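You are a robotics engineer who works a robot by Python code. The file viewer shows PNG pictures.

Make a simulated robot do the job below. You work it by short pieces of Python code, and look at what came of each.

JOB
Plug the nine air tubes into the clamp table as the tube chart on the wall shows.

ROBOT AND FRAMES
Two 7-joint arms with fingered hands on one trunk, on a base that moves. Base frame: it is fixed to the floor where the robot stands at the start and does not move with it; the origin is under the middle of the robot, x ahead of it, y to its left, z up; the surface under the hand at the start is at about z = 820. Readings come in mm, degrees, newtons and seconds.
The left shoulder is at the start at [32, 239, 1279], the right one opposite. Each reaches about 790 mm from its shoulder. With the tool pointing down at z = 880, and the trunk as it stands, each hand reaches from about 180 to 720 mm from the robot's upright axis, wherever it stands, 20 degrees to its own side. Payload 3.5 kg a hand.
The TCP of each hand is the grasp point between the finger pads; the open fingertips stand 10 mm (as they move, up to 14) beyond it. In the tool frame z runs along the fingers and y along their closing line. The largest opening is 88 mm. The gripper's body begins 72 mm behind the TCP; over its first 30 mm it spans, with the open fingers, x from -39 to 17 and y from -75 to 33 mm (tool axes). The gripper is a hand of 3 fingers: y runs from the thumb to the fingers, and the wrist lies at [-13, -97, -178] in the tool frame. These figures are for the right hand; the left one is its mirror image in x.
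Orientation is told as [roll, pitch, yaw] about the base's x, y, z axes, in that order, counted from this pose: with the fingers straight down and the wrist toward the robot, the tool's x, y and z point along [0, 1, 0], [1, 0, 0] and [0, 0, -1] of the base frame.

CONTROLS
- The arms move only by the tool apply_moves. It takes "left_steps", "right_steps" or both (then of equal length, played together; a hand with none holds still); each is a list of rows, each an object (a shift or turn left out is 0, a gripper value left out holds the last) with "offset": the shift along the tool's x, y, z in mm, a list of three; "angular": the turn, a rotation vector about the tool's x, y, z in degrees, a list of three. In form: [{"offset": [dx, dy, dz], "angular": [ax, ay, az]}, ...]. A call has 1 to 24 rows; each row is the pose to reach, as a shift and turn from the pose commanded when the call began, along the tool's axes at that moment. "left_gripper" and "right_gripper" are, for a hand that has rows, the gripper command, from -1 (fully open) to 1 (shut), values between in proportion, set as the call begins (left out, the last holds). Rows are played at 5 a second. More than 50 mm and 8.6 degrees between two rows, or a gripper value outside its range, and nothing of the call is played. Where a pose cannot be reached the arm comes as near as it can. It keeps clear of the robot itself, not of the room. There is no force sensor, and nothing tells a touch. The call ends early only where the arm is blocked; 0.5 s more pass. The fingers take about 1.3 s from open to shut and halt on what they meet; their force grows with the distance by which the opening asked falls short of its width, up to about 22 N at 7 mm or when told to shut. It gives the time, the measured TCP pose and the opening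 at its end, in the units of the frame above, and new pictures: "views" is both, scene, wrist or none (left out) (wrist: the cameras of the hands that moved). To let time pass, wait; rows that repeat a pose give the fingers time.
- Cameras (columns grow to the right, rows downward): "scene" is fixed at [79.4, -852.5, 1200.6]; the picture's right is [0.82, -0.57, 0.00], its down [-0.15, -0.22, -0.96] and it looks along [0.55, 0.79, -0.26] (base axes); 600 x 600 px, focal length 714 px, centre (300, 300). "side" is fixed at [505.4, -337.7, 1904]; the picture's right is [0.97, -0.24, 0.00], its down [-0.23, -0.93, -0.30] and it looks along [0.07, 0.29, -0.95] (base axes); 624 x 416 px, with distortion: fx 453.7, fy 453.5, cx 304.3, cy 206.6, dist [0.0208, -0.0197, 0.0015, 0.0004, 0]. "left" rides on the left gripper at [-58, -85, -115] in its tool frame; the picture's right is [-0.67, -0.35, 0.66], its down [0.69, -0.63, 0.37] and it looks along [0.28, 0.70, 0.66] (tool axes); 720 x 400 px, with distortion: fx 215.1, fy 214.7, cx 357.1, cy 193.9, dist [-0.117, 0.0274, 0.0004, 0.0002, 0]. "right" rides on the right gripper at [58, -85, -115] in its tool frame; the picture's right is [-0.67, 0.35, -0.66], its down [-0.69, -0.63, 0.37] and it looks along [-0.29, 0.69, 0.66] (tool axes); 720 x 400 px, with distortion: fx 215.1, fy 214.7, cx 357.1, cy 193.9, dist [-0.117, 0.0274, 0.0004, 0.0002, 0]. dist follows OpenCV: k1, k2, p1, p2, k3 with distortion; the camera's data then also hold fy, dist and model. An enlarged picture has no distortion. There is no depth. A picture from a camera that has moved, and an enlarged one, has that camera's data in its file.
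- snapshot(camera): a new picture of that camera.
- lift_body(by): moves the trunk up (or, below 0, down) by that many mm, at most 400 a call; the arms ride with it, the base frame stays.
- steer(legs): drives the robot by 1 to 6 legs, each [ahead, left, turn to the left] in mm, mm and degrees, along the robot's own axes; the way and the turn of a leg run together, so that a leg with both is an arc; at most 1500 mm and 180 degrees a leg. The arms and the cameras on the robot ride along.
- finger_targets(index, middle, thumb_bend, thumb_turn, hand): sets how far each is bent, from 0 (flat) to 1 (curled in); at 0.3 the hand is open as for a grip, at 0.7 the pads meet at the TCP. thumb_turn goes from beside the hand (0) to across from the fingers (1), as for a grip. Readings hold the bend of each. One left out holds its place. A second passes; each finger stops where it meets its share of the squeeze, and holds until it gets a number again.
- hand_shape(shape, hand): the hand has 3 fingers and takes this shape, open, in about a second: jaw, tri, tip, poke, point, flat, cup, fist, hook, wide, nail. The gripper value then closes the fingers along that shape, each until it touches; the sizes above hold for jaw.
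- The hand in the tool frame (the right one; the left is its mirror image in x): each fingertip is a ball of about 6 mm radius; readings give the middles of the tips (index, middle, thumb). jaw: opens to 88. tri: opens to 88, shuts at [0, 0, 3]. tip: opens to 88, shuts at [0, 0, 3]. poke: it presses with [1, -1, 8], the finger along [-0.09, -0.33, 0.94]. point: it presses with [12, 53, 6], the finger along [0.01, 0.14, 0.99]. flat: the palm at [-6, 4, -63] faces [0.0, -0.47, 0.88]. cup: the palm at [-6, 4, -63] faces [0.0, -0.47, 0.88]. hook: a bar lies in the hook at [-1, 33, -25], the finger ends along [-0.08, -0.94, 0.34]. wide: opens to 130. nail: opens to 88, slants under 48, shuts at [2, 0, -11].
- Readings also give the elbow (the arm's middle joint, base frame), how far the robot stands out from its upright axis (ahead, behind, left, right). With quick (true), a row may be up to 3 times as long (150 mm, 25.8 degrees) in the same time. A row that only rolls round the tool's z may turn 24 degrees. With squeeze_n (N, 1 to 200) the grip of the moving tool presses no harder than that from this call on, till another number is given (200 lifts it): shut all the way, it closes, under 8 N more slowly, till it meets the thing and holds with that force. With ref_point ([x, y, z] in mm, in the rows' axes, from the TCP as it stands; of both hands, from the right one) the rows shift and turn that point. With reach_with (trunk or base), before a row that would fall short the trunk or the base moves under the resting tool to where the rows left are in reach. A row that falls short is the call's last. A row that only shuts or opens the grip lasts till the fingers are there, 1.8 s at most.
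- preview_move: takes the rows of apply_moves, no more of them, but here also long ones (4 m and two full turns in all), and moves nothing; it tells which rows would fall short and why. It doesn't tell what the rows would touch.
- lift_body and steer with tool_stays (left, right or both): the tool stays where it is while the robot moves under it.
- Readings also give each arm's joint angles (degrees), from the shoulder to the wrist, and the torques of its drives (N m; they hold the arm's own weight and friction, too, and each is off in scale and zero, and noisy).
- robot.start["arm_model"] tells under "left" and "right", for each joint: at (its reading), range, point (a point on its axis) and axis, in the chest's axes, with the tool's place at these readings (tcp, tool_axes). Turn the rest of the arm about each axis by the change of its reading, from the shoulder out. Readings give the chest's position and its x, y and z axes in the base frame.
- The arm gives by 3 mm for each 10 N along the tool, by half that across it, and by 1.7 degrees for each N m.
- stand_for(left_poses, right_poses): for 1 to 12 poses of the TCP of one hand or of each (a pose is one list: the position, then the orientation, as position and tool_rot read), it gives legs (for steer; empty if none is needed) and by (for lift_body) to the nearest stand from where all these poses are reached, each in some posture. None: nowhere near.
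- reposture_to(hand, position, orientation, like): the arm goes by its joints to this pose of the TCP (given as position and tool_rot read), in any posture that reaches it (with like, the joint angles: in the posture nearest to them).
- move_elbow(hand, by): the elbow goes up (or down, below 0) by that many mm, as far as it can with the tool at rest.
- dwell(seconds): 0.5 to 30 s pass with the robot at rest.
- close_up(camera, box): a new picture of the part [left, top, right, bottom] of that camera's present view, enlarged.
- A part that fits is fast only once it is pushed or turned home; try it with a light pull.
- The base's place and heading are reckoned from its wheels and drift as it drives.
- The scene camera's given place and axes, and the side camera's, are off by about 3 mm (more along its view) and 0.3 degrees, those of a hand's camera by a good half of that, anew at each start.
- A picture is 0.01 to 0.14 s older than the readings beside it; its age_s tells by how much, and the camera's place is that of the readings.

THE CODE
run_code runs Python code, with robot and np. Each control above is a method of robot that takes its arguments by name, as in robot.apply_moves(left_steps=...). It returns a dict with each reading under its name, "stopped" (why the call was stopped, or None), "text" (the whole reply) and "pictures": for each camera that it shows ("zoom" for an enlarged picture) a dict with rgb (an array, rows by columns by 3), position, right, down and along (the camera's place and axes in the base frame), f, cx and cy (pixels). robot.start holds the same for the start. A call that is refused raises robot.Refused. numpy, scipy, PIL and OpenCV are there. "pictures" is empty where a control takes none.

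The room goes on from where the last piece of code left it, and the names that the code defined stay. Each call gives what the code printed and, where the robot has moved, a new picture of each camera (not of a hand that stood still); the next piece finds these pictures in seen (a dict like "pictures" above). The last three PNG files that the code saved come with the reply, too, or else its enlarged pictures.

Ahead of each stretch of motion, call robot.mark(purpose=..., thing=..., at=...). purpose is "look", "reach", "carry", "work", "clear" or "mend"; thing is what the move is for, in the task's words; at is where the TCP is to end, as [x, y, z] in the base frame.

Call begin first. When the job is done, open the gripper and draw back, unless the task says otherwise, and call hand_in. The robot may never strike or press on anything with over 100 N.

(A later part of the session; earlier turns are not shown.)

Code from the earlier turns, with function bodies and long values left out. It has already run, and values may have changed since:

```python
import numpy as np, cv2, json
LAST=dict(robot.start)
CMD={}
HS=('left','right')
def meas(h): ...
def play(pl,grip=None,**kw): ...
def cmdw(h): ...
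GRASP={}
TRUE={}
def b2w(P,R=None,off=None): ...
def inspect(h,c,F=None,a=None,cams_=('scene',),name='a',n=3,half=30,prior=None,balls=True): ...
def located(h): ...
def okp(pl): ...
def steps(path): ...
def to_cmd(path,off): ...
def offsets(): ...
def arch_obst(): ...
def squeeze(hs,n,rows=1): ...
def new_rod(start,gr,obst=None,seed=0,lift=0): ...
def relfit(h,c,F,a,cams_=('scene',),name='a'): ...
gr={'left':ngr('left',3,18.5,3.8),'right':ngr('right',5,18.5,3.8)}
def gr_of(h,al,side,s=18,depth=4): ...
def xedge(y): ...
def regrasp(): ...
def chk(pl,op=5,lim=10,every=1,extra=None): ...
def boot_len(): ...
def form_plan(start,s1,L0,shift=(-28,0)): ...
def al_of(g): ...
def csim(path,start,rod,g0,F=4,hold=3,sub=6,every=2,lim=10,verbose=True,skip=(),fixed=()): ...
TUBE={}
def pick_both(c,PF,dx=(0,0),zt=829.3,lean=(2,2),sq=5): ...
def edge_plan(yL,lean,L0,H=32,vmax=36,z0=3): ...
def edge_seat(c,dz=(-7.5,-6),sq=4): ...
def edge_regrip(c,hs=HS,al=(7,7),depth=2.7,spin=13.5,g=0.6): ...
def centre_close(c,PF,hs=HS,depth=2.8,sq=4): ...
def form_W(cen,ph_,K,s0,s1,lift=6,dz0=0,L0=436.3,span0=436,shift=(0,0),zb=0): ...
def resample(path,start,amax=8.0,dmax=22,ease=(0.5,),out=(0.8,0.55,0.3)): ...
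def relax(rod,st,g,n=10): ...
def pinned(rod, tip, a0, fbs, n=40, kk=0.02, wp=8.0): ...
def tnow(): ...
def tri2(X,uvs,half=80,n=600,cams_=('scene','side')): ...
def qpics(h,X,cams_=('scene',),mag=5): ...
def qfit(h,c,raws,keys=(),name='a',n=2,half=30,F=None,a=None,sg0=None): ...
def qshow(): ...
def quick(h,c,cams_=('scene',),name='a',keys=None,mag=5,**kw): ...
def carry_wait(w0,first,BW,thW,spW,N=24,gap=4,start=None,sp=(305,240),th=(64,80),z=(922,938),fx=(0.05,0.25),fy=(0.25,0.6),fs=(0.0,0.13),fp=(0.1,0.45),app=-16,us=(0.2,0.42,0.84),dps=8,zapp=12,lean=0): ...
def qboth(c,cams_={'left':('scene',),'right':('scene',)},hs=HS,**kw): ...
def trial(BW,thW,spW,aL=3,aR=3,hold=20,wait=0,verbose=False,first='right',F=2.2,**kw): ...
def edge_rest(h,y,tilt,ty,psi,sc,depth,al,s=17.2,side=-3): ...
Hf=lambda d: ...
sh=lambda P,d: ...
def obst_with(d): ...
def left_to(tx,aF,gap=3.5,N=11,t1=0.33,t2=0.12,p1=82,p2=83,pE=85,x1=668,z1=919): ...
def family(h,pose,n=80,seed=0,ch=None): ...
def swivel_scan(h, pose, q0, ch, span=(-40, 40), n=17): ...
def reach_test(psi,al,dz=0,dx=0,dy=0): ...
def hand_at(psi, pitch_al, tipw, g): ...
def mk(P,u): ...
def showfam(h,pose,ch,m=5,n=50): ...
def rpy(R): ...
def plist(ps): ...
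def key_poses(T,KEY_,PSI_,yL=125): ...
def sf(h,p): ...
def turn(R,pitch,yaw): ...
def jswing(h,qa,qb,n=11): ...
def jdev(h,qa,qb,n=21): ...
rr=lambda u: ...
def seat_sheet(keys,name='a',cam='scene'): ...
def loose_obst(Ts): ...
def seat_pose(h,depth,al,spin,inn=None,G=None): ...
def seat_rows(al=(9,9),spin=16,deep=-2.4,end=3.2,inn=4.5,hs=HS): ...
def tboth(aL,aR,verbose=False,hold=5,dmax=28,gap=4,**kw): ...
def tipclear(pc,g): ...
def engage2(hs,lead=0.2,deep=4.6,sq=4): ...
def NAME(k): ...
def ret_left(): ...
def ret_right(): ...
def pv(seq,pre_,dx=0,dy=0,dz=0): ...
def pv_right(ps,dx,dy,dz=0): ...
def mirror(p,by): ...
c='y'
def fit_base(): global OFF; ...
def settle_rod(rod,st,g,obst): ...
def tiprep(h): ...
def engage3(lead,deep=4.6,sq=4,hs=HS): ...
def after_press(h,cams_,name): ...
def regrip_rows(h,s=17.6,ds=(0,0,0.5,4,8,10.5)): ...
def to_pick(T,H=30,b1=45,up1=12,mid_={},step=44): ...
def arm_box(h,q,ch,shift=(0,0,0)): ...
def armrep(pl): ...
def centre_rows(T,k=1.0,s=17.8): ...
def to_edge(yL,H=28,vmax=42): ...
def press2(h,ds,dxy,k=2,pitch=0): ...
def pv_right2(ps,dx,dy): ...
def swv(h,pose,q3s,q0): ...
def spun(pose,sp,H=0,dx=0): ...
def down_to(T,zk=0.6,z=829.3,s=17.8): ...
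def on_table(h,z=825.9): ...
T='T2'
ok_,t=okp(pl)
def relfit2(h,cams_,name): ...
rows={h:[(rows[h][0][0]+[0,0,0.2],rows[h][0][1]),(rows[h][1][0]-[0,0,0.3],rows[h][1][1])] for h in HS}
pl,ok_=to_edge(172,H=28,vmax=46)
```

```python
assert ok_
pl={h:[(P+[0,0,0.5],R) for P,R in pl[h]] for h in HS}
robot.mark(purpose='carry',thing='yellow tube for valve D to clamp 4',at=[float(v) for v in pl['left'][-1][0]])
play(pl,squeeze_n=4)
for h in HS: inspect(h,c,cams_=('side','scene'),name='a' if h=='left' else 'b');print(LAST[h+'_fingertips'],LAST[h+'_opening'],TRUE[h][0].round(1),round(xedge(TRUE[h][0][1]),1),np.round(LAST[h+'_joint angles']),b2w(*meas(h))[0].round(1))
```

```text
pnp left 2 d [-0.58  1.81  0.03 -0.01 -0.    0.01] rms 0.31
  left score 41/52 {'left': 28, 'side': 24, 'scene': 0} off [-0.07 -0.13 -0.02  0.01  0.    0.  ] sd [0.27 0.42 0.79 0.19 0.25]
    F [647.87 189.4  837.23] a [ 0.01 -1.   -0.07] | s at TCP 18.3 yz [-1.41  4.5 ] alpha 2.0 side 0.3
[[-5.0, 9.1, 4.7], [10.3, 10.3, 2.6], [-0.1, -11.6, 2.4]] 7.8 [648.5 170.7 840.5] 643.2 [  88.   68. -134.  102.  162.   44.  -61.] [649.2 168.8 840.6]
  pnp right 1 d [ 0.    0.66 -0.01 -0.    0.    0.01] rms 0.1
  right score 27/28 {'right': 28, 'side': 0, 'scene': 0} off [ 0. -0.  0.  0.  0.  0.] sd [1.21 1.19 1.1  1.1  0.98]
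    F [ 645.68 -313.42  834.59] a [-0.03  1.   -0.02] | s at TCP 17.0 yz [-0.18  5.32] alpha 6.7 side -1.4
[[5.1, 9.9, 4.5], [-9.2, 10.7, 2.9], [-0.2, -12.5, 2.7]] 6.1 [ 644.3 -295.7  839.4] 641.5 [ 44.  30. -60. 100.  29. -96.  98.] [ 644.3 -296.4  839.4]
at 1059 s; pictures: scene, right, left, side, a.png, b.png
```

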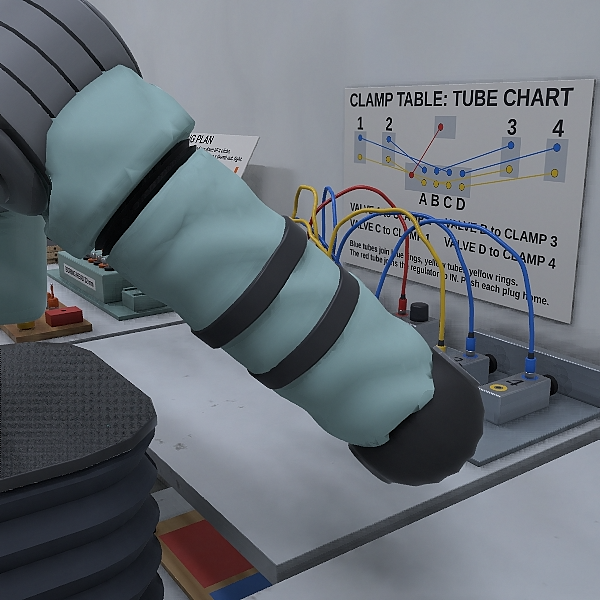

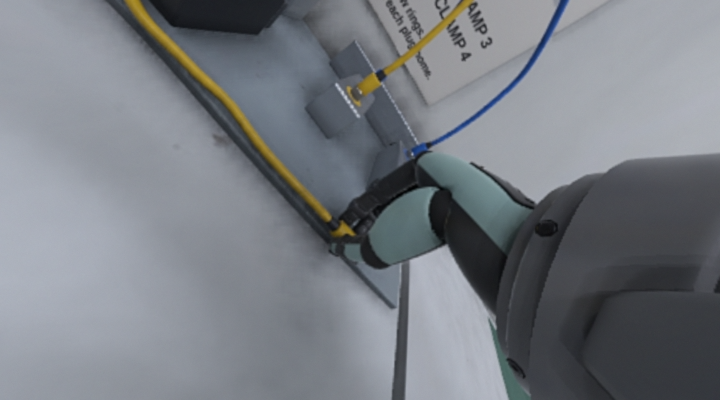

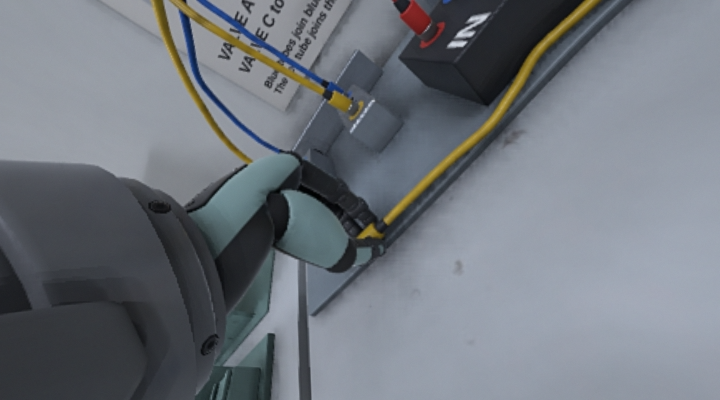

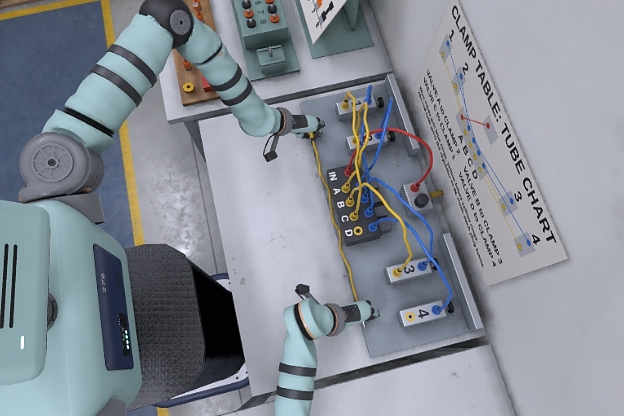

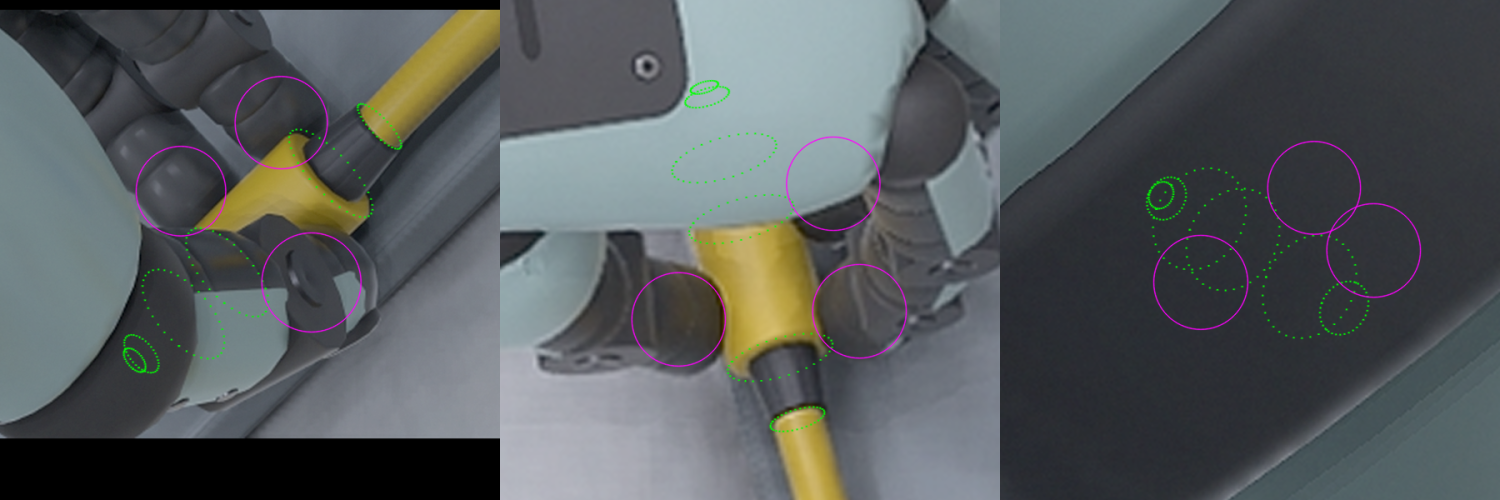

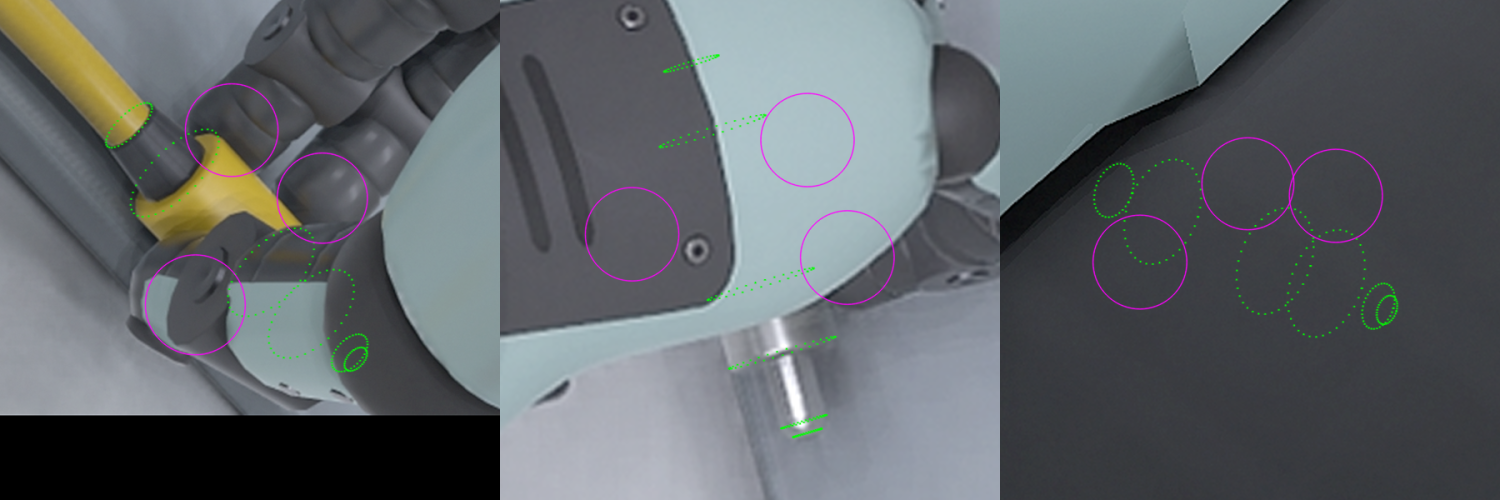

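```python
for h in HS: gr[h]=GRASP[h]
o=offsets();print({h:o[h][0].round(1) for h in HS})
rows={**seat_rows(al=(9.5,9),spin=16.2,deep=-2.8,end=3.2,inn=4.7,hs=('left',)),**seat_rows(al=(9.5,9),spin=15.6,deep=-2.5,end=3.2,inn=4.5,hs=('right',))}
for h in HS: print(h,cmdw(h)[0].round(1),[b2w(*p)[0].round(1).tolist() for p in rows[h]])
ok_,t=okp(rows);print(steps({h:[CMD[h]]+rows[h] for h in HS}),t[:100]);assert ok_
robot.mark(purpose='work',thing='seat the yellow plugs in the fingers against the plate edge',at=[float(v) for v in rows['left'][-1][0]])
play(rows,squeeze_n=4)
for h in HS: inspect(h,c,cams_=('side',),name='a' if h=='left' else 'b');print(LAST[h+'_fingertips'],LAST[h+'_opening'],TRUE[h][0].round(1),np.round(LAST[h+'_joint angles']))
```

```text
{'left': array([ 1.4, -1.6, -1.5]), 'right': array([ 1. , -0.3, -0.2])}
left [649.9 169.  839. ] [[649.2, 168.9, 838.8], [649.5, 169.3, 836.0], [650.4, 169.9, 832.8], [650.6, 170.0, 832.2], [649.8, 169.5, 835.1], [649.0, 169.0, 837.9]]
right [ 645.3 -296.   839.2] [[646.0, -295.9, 838.9], [647.2, -296.3, 836.0], [648.0, -296.8, 833.1], [648.2, -296.9, 832.5], [647.4, -296.4, 835.2], [646.7, -296.0, 837.9]]
{'left': (np.float64(3.4), np.float64(3.4)), 'right': (np.float64(3.1), np.float64(2.8))} every row is in reach
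  pnp left 1 d [ 0.13  0.53 -0.06 -0.    0.    0.01] rms 0.07
  left score 38/55 {'left': 28, 'side': 27} off [ 0.07 -0.25 -0.03 -0.01] sd [0.27 0.39 0.71 0.21 0.21]
    F [646.57 189.15 835.9 ] a [-0.   -1.    0.02] | s at TCP 18.1 yz [-2.06  2.33] alpha 10.5 side 0.3
[[-5.0, 9.1, 4.7], [9.0, 9.2, 3.6], [-0.3, -13.5, 2.7]] 7.8 [647.9 170.6 839. ] [  84.   69. -130.  104.  156.   55.  -66.]
  pnp right 0 d [0. 0. 0. 0. 0. 0.] rms None
  right score 24/29 {'right': 29, 'side': 0} off [-0.   -0.02  0.    0.  ] sd [1.3  1.26 1.01 1.01 0.72]
    F [ 647.4  -314.59  834.67] a [-0.07  1.    0.04] | s at TCP 17.4 yz [-0.52  2.42] alpha 12.3 side -3.2
[[4.5, 8.7, 4.4], [-9.2, 10.7, 2.9], [-0.2, -12.5, 2.7]] 7.0 [ 646.  -296.8  837.8] [ 43.  29. -61. 100.  23. -96. 100.]
at 1061 s; pictures: scene, right, left, side, a.png, b.png
```

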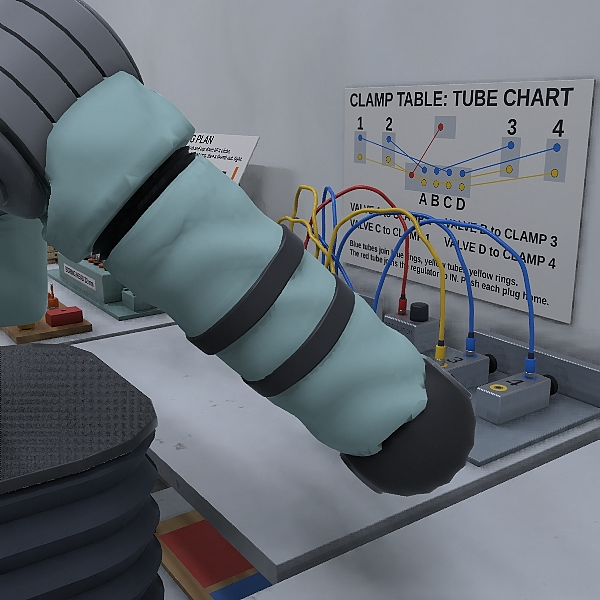

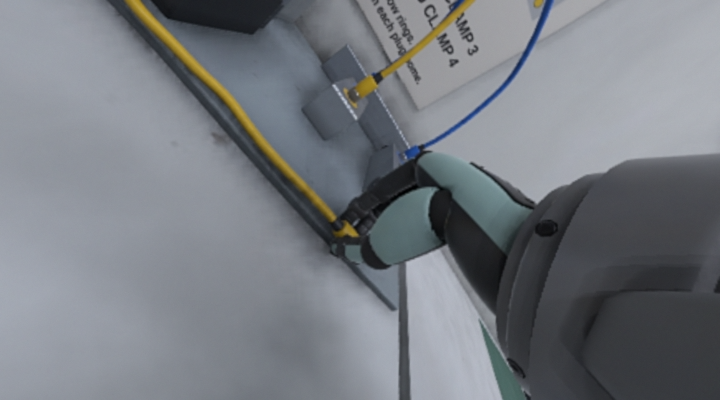

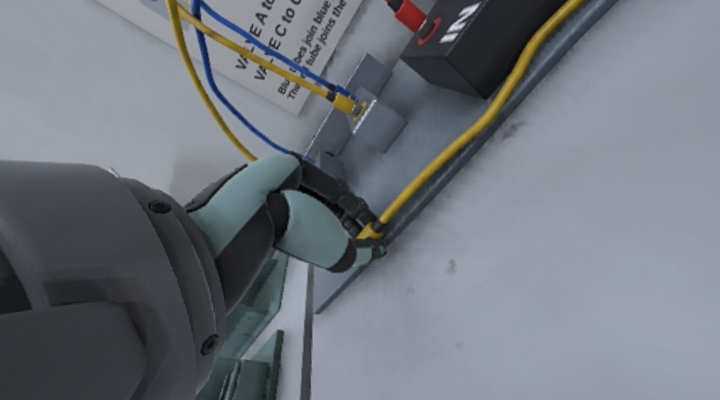

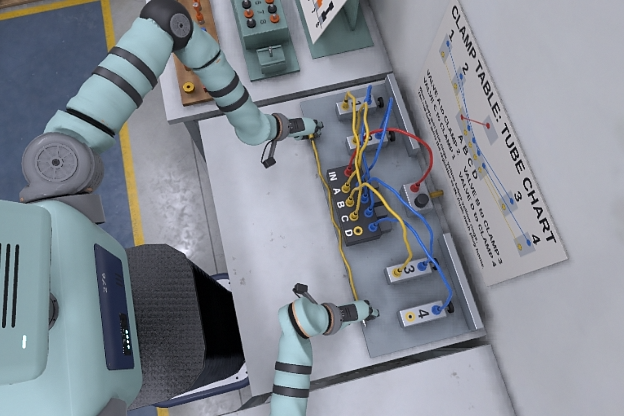

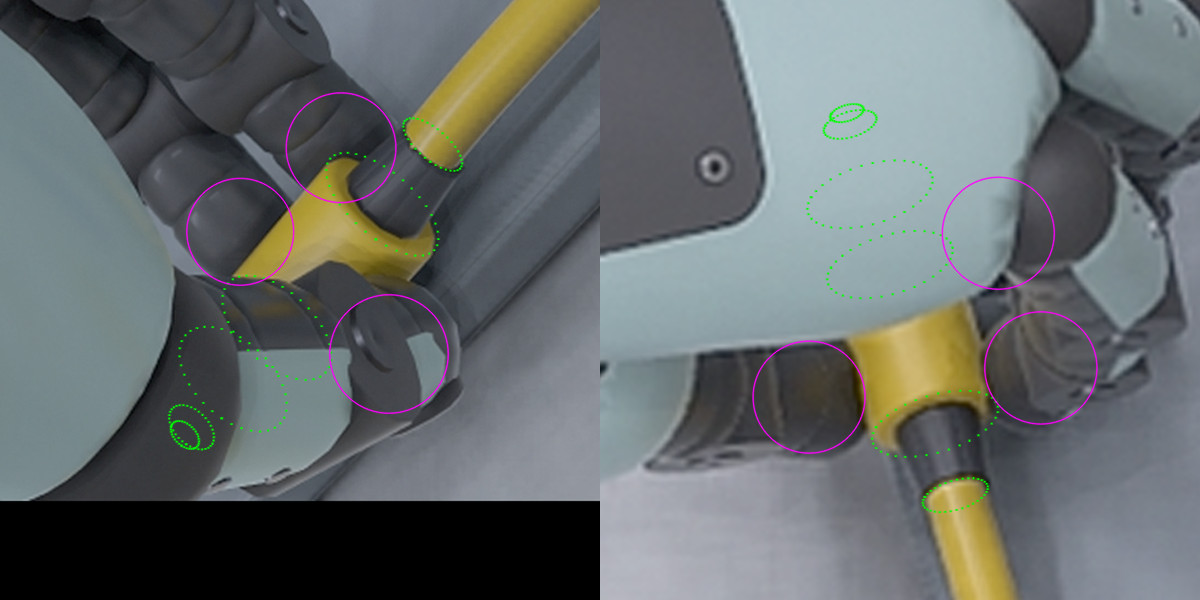

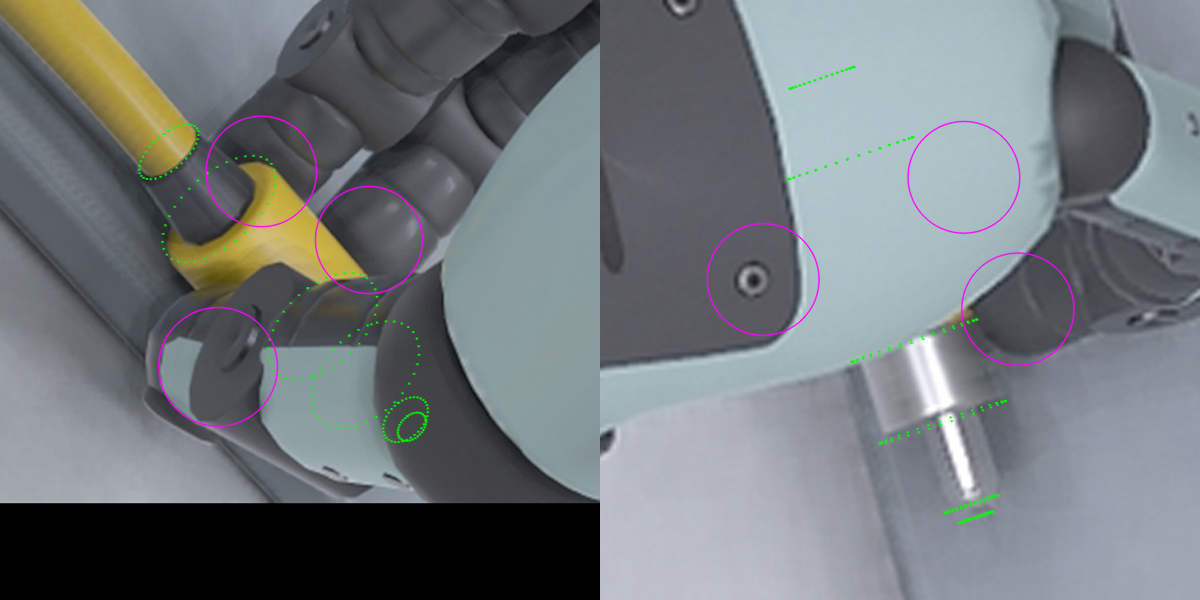

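```python
GRASP['right']=gr_of('right',10,-1,17.2,2.8)
OB=arch_obst()
start,w_=regrasp();print(np.round(w_,1),boot_len());G0=dict(gr);o=offsets();o={h:(np.clip(o[h][0],-1.5,1.5),o[h][1]) for h in HS}
KEY={'left':'Dy','right':'4y'};PSI={'left':94,'right':52}
p,w0n=form_plan(start,31,L0=436,shift=(-26,-30));p={h:p[h][1:] for h in HS}
rod0=new_rod(start,G0,obst=OB);gnow,rod1,o1=csim(p,start,rod0,G0,hold=2,sub=4,every=6)
plf=to_cmd(p,o);print(steps({h:[CMD[h]]+plf[h] for h in HS}));chk(plf,op=0,lim=5)
st1={h:p[h][-1] for h in HS}
pc,g2,rod2=tboth(al_of(gnow['left'])+1,al_of(gnow['right'])+1,verbose=True,dmax=36,th=(66,84),sp=(318,262),fs=(0.1,0.35),fy=(0.3,0.72),us=(0.22,0.45,0.82),app=(-28,-14))
plc=to_cmd(pc,o);full={h:plf[h]+plc[h]+[(plc[h][-1][0]-[0,0,26],plc[h][-1][1])] for h in HS};print(okp(full)[1][:250]);armrep(full);chk(plc,op=0,lim=14);gr.update(G0)
```

```text
[   0.   646.5  155.2  836.5  645.7 -280.7  835.1    1.     0.6   16.4   15.5] 435.89471908911236
 6 L al -7.7 tw -0.2 sd +3.3 a= 6.7 | R al -7.8 tw -0.5 sd -3.2 a= 6.1 | mid [631. -72. 897.] gap 55 [] []
12 L al -0.3 tw +0.1 sd -1.1 a= 6.7 | R al -0.2 tw +0.1 sd +1.0 a= 6.0 | mid [640. -93. 973.] gap 45 [] []
13 L al -0.3 tw +0.1 sd -1.0 a= 6.8 | R al -0.2 tw +0.1 sd +0.9 a= 6.1 | mid [640. -93. 974.] gap 46 [] []
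{'left': (np.float64(14.7), np.float64(7.3)), 'right': (np.float64(7.9), np.float64(7.4))}
  left [(0, (2.5, 'thumb', 'plate'))]
  right [(0, (4.9, 'thumb', 'plate'))]
 3 L al -1.6 tw +0.1 sd +0.9 a= 6.8 | R al -1.8 tw -0.1 sd -1.0 a= 6.0 | mid [ 637. -123. 1052.] gap 54 [] []
 6 L al -2.1 tw +0.5 sd +2.1 a= 6.6 | R al -2.5 tw +0.2 sd -2.1 a= 5.7 | mid [ 654. -173. 1090.] gap 49 [] []
 9 L al -0.5 tw +1.1 sd +0.3 a= 6.8 | R al -0.6 tw +0.9 sd -0.5 a= 5.8 | mid [ 693. -207. 1092.] gap 41 [] []
12 L al -0.5 tw +1.4 sd +1.7 a= 7.0 | R al -1.2 tw +0.5 sd -1.3 a= 5.8 | mid [ 729. -212. 1079.] gap 6 [] []
15 L al -0.5 tw +0.6 sd +1.5 a= 7.3 | R al -0.9 tw -0.1 sd -1.2 a= 5.9 | mid [ 726. -216. 1077.] gap 7 [(8.8, 'middle', 'plug Cy')] []
18 L al -0.4 tw +0.4 sd +1.5 a= 7.6 | R al -0.8 tw -0.3 sd -1.2 a= 6.0 | mid [ 724. -216. 1077.] gap 8 [(8.8, 'middle', 'plug Cy')] []
{'th': (66, 84), 'sp': (318, 262), 'fs': (0.1, 0.35), 'fy': (0.3, 0.72), 'us': (0.22, 0.45, 0.82), 'app': (-28, -14)} rows 13 arrive 7.1 5.8 mom -0.5 -1.1 | +1s 7.6 6.0 mid [ 724. -216. 1077.] gap 4 max mom 2.5
every row is in reach
  left err 0 (24, 'table') end [ 36.   2. -52.  64.  84. 117. -35.] [342.   1. 952.]
  right err 0 (23, 'table') end [ 18. -12.   6.  77. -30.  -5. 107.] [ 260. -379.  921.]
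  left [(11, (12.4, 'middle', 'plug Cy')), (12, (9.2, 'middle', 'plug Cy'))]
  right []
at 1061 s; pictures: scene, side
```

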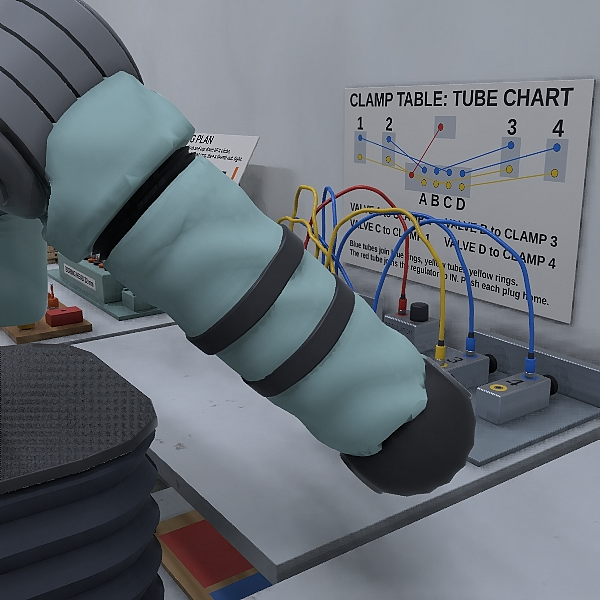

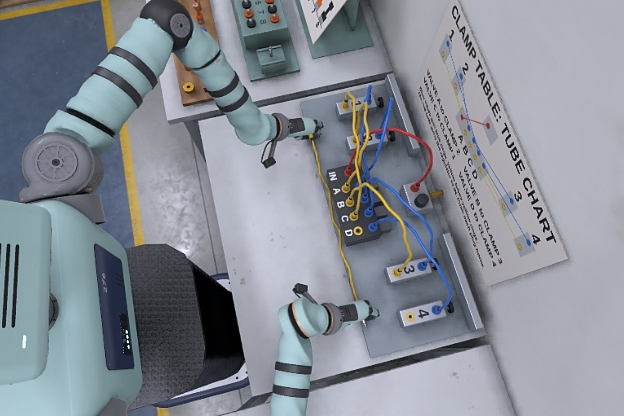

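```python
robot.mark(purpose='carry',thing='yellow tube for valve D to clamp 4',at=[float(v) for v in plf['left'][-1][0]])
play(plf,squeeze_n=4)
for h in HS: gr[h]=GRASP[h]=gnow[h]
for h in HS: inspect(h,c,cams_=('side','scene'),name='a' if h=='left' else 'b');print(LAST[h+'_fingertips'],LAST[h+'_opening'],TRUE[h][0].round(1),np.round(LAST[h+'_joint angles']),LAST['time_s'])
st1,w0n=regrasp();gnow=dict(gr);o=offsets();o={h:(np.clip(o[h][0],-1.5,1.5),o[h][1]) for h in HS};print({h:o[h][0].round(1) for h in HS})
rod1=settle_rod(rod1,st1,gnow,OB)
pc,g2,rod2=tboth(al_of(gnow['left'])+2,al_of(gnow['right'])+0.3,dmax=36,th=(68,87),sp=(320,265),fs=(0.1,0.35),fy=(0.3,0.72),us=(0.22,0.45,0.82),app=(-28,-14),gap=4.5)
plc=to_cmd(pc,o);print(steps({h:[CMD[h]]+plc[h] for h in HS}));full={h:plc[h]+[(plc[h][-1][0]-[0,0,26],plc[h][-1][1])] for h in HS};ok_,t=okp(full);print(t[:250]);chk(plc,op=0,lim=14);tipclear(pc,gr);armrep(full)
```

```text
pnp left 5 d [-0.41  0.7  -0.33 -0.02  0.02  0.03] rms 0.31
  left score 41/51 {'left': 27, 'side': 24, 'scene': 0} off [-0.11 -0.04  0.01  0.13  0.    0.  ] sd [0.23 0.17 0.27 0.16 0.11]
    F [620.33 114.87 844.91] a [ 0.04 -0.68  0.73] | s at TCP 18.1 yz [-1.4   3.06] alpha 9.3 side 2.4
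[[-5.0, 9.1, 4.7], [8.7, 8.7, 2.3], [-0.8, -11.9, 2.8]] 7.7 [620.7 104.5 860.8] [  54.   77. -102.  108.  117.   56.  -16.] 1063.4
  pnp right 5 d [-0.57  0.8  -1.02 -0.02  0.    0.1 ] rms 0.23
  right score 66/77 {'right': 28, 'side': 32, 'scene': 17} off [ 0.04  0.02  0.02 -0.03 -0.01 -0.02] sd [0.17 0.14 0.19 0.12 0.11]
    F [ 623.17 -300.1   843.95] a [-0.04  0.68  0.73] | s at TCP 18.0 yz [-0.12  2.62] alpha 10.9 side -2.6
[[4.5, 8.7, 4.4], [-9.3, 10.9, 1.7], [-0.5, -12.0, 2.9]] 7.0 [ 621.2 -289.2  859. ] [ 22.  34. -51. 109. -12. -60. 129.] 1063.4
{'left': array([ 1.4, -1.1, -0.9]), 'right': array([-1.5, -0.7,  1.5])}
{'th': (68, 87), 'sp': (320, 265), 'fs': (0.1, 0.35), 'fy': (0.3, 0.72), 'us': (0.22, 0.45, 0.82), 'app': (-28, -14)} rows 13 arrive 9.9 11.2 mom -0.3 -1.2 | +1s 10.8 11.9 mid [ 721. -218. 1078.] gap 4 max mom 4.0
{'left': (np.float64(31.6), np.float64(8.1)), 'right': (np.float64(21.5), np.float64(7.9))}
every row is in reach
  left [(11, (13.0, 'middle', 'plug Cy')), (12, (9.9, 'middle', 'plug Cy'))]
  right []
 tip left [29, 43, 37, 39, 40, 40, 37, 32, 24, 16, 11, 6, 5]
 tip right [28, 43, 54, 60, 65, 69, 63, 46, 29, 18, 12, 7, 5]
  left err 0 (32, 'table') end [ 37.   2. -52.  65.  85. 119. -40.] [346.   2. 956.]
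  right err 0 (43, 'table') end [ 17.  -7.  -2.  81. -27. -17. 115.] [ 260. -402.  918.]
at 1063 s; pictures: scene, right, left, side, a.png, b.png
```

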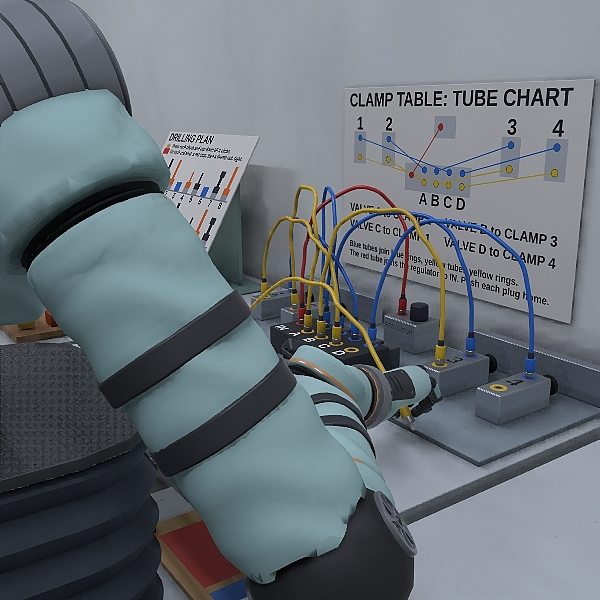

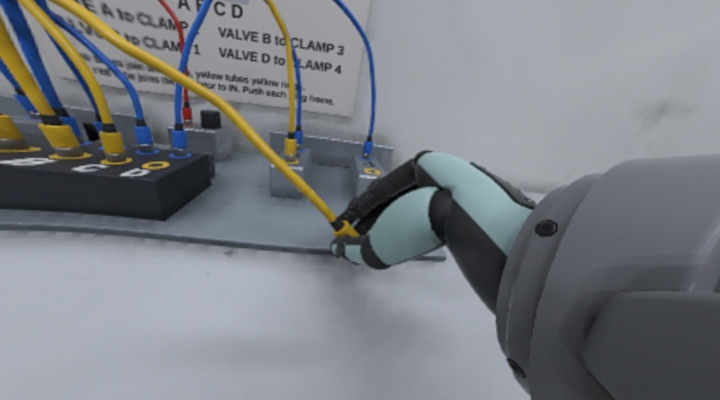

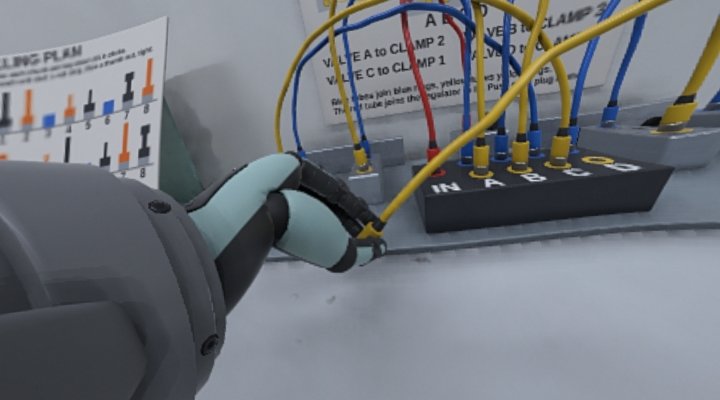

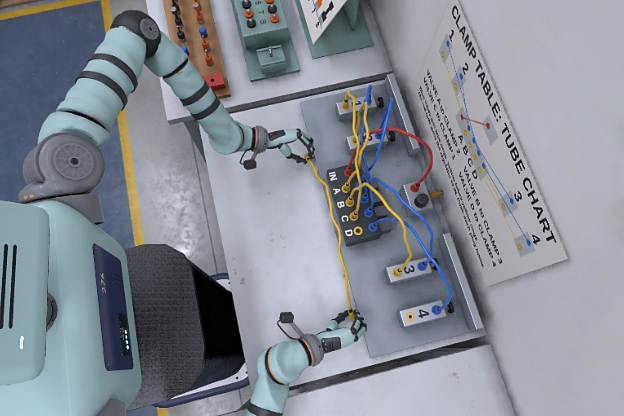

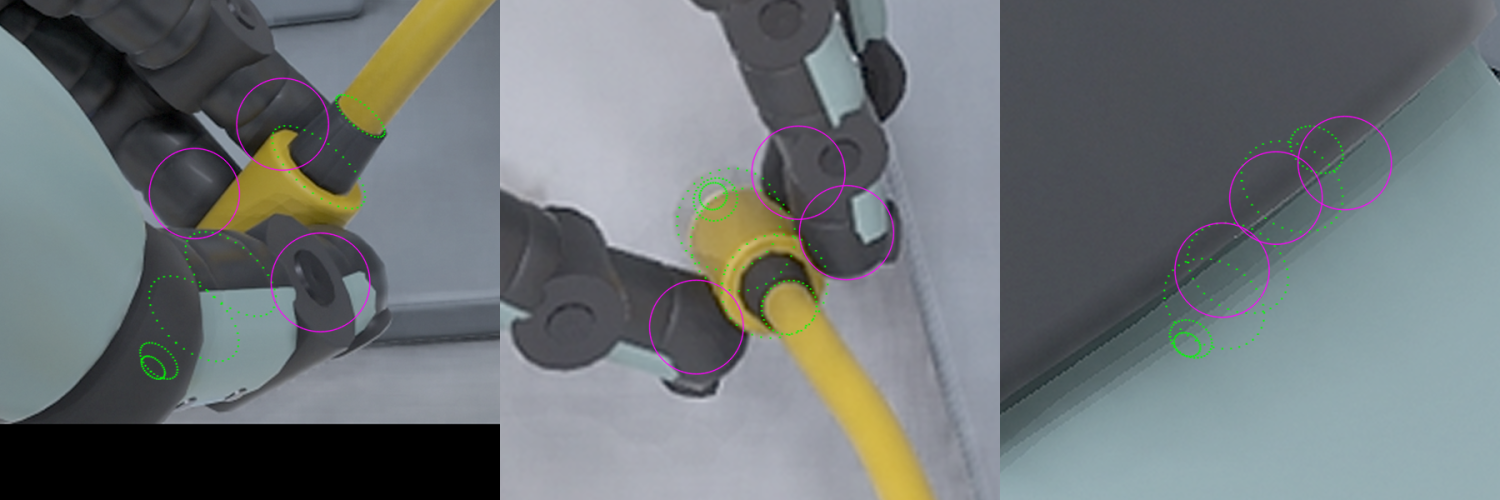

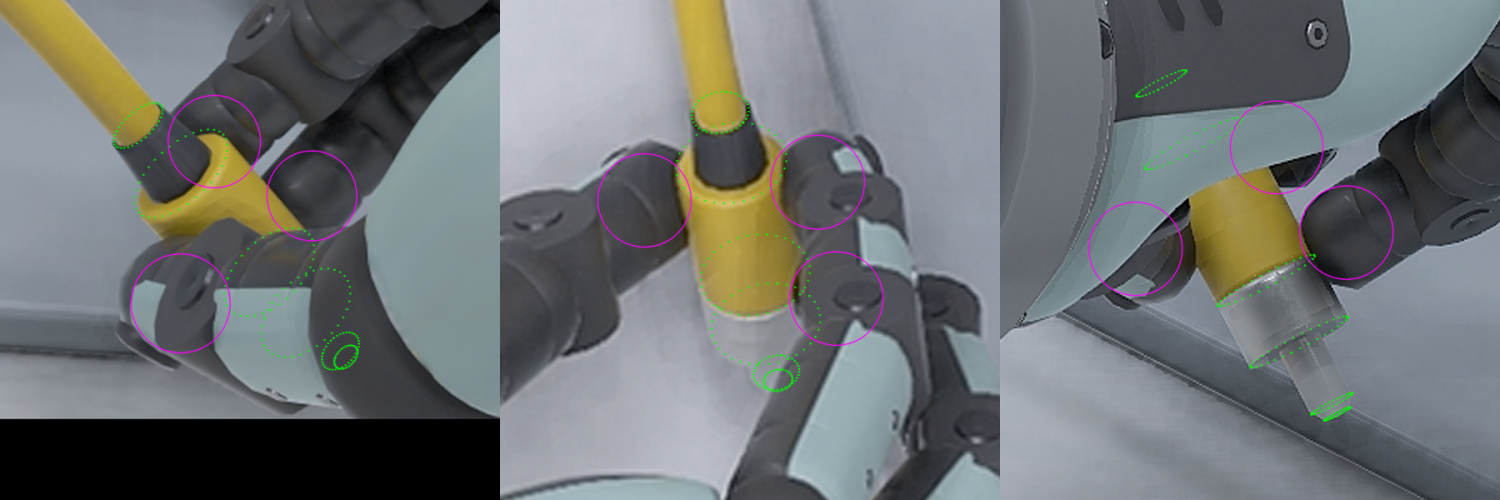

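```python
assert ok_
robot.mark(purpose='carry',thing='yellow tube to valve D and clamp 4',at=[float(v) for v in plc['left'][-1][0]])
play(plc,squeeze_n=4);t_=LAST['time_s']
for h in HS: GRASP[h]=gr[h]
res=qboth(c,{'left':('scene','side'),'right':('side','scene')});qshow();print(t_,[LAST[h+'_fingertips'] for h in HS],[np.round(LAST[h+'_joint angles']) for h in HS])
```

```text
left score 65/81 rings 0 {'left': 28, 'scene': 20, 'side': 33} off [ 0.2  0.   0.1  0.  -0.1 -0. ] sd [0.2  0.22 0.25 0.15 0.13]
    s 18.4 yz [-1.1  2.7] alpha 10.8 side 1.2 | tip [-0.07  0.67  4.79] tilt [ 0.3 -0.9] open 8.4 t 1067.2
  right score 69/78 rings 0 {'right': 29, 'side': 31, 'scene': 18} off [ 1.1 -1.1  0.1 -0.1 -0.1  0. ] sd [0.21 0.17 0.23 0.1  0.15]
    s 17.6 yz [0.5 2.7] alpha 9.6 side -0.2 | tip [-1.92  0.24  5.23] tilt [ 3.  -1.1] open 7.5 t 1067.2
1067.2 [[[-5.0, 9.1, 4.7], [8.7, 8.7, 2.3], [-0.4, -12.5, 1.6]], [[4.4, 9.9, 4.4], [-9.3, 10.9, 1.7], [-0.5, -10.9, 2.8]]] [array([ 47.,  11., -68.,  73.,  92., 139., -49.]), array([ 20.,  10., -21.,  87., -31., -35., 150.])]
at 1067 s; pictures: scene, right, left, side, a.png, b.png
```

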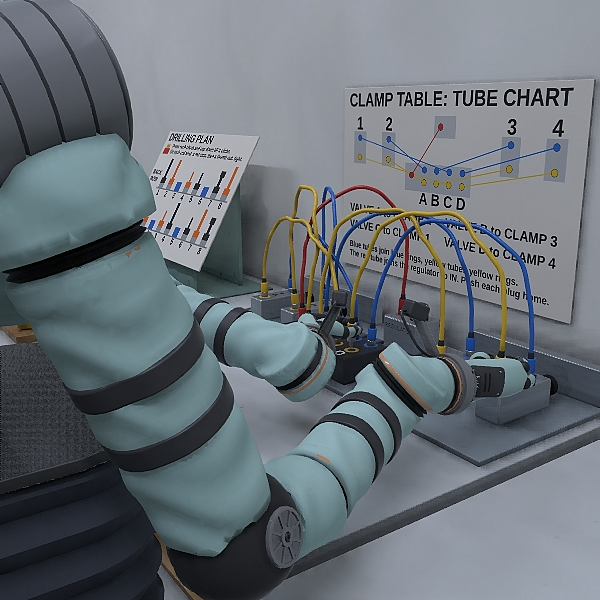

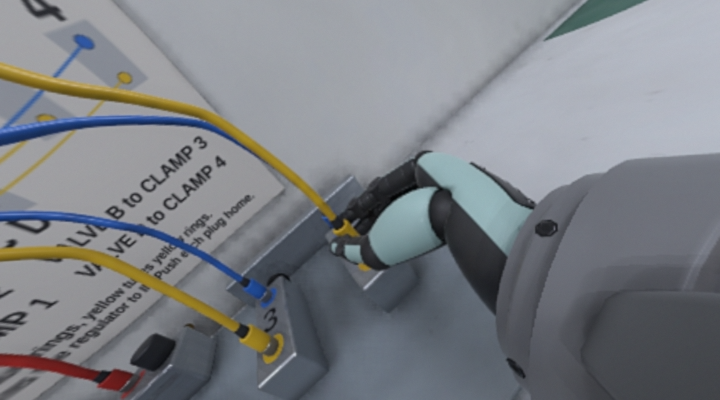

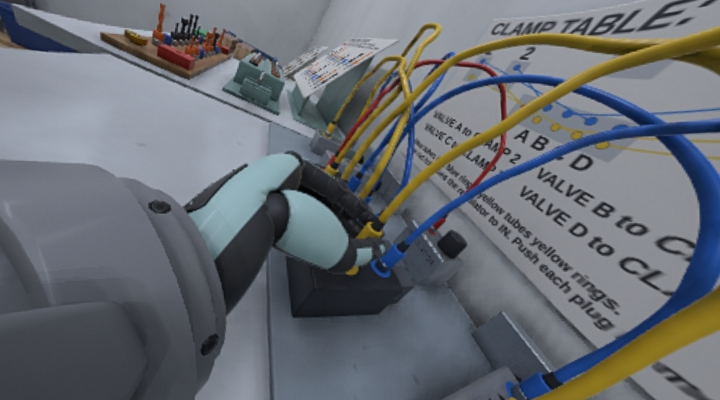

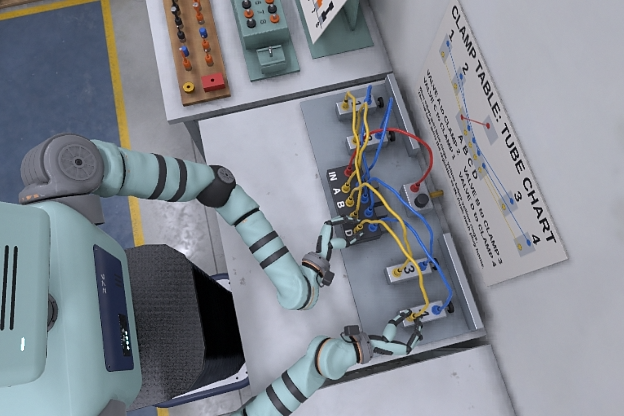

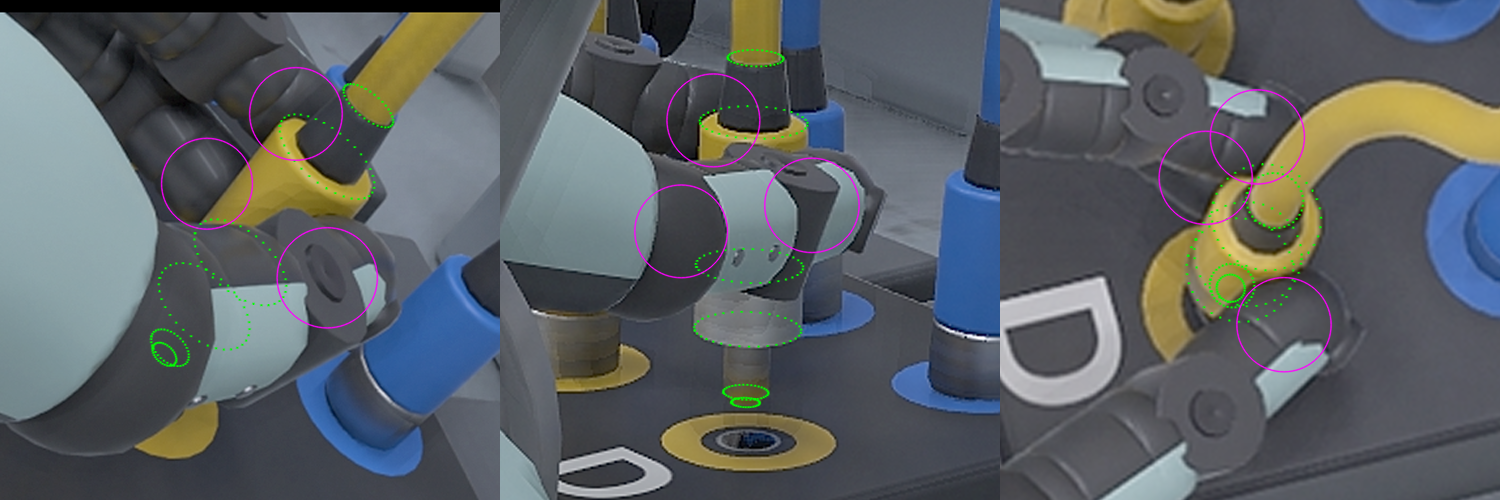

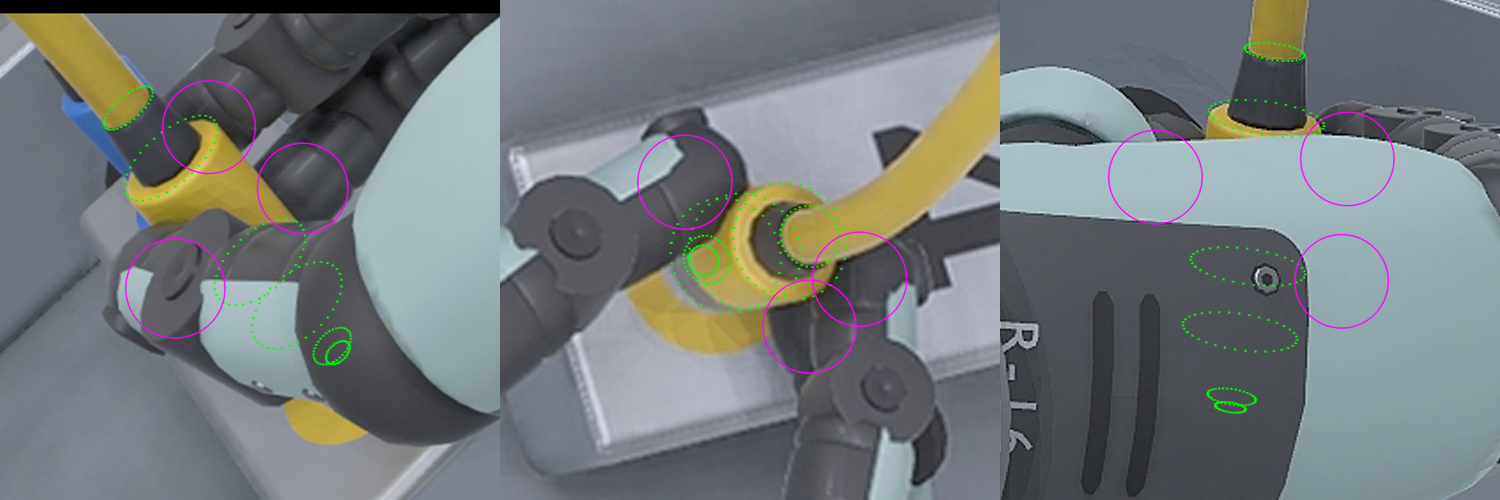

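```python
import inspect as _ins
engage3({'left':0.0,'right':0.0},deep=3.2)
qboth(c,{'left':('scene','side'),'right':('side','scene')});qshow()
```

```text
{'left': (np.float64(2.8), np.float64(1.0)), 'right': (np.float64(3.1), np.float64(3.2))}
  left score 61/79 rings 0 {'left': 27, 'scene': 21, 'side': 31} off [ 0.7  0.6  0.   0.  -0.1 -0.1] sd [0.21 0.23 0.25 0.17 0.17]
    s 17.9 yz [-0.3  3.5] alpha 12.3 side -0.1 | tip [ 0.5   0.67 -1.81] tilt [-1.2 -1.6] open 8.5 t 1068.3
  right score 61/76 rings 0 {'right': 28, 'side': 30, 'scene': 18} off [ 0.3 -1.2  0.  -0.  -0.1  0.1] sd [0.21 0.17 0.23 0.1  0.15]
    s 17.6 yz [0.7 2.9] alpha 7.7 side -1.3 | tip [ 0.13  0.41 -1.  ] tilt [0.8 2. ] open 7.6 t 1068.3
at 1068 s; pictures: scene, right, left, side, a.png, b.png
```

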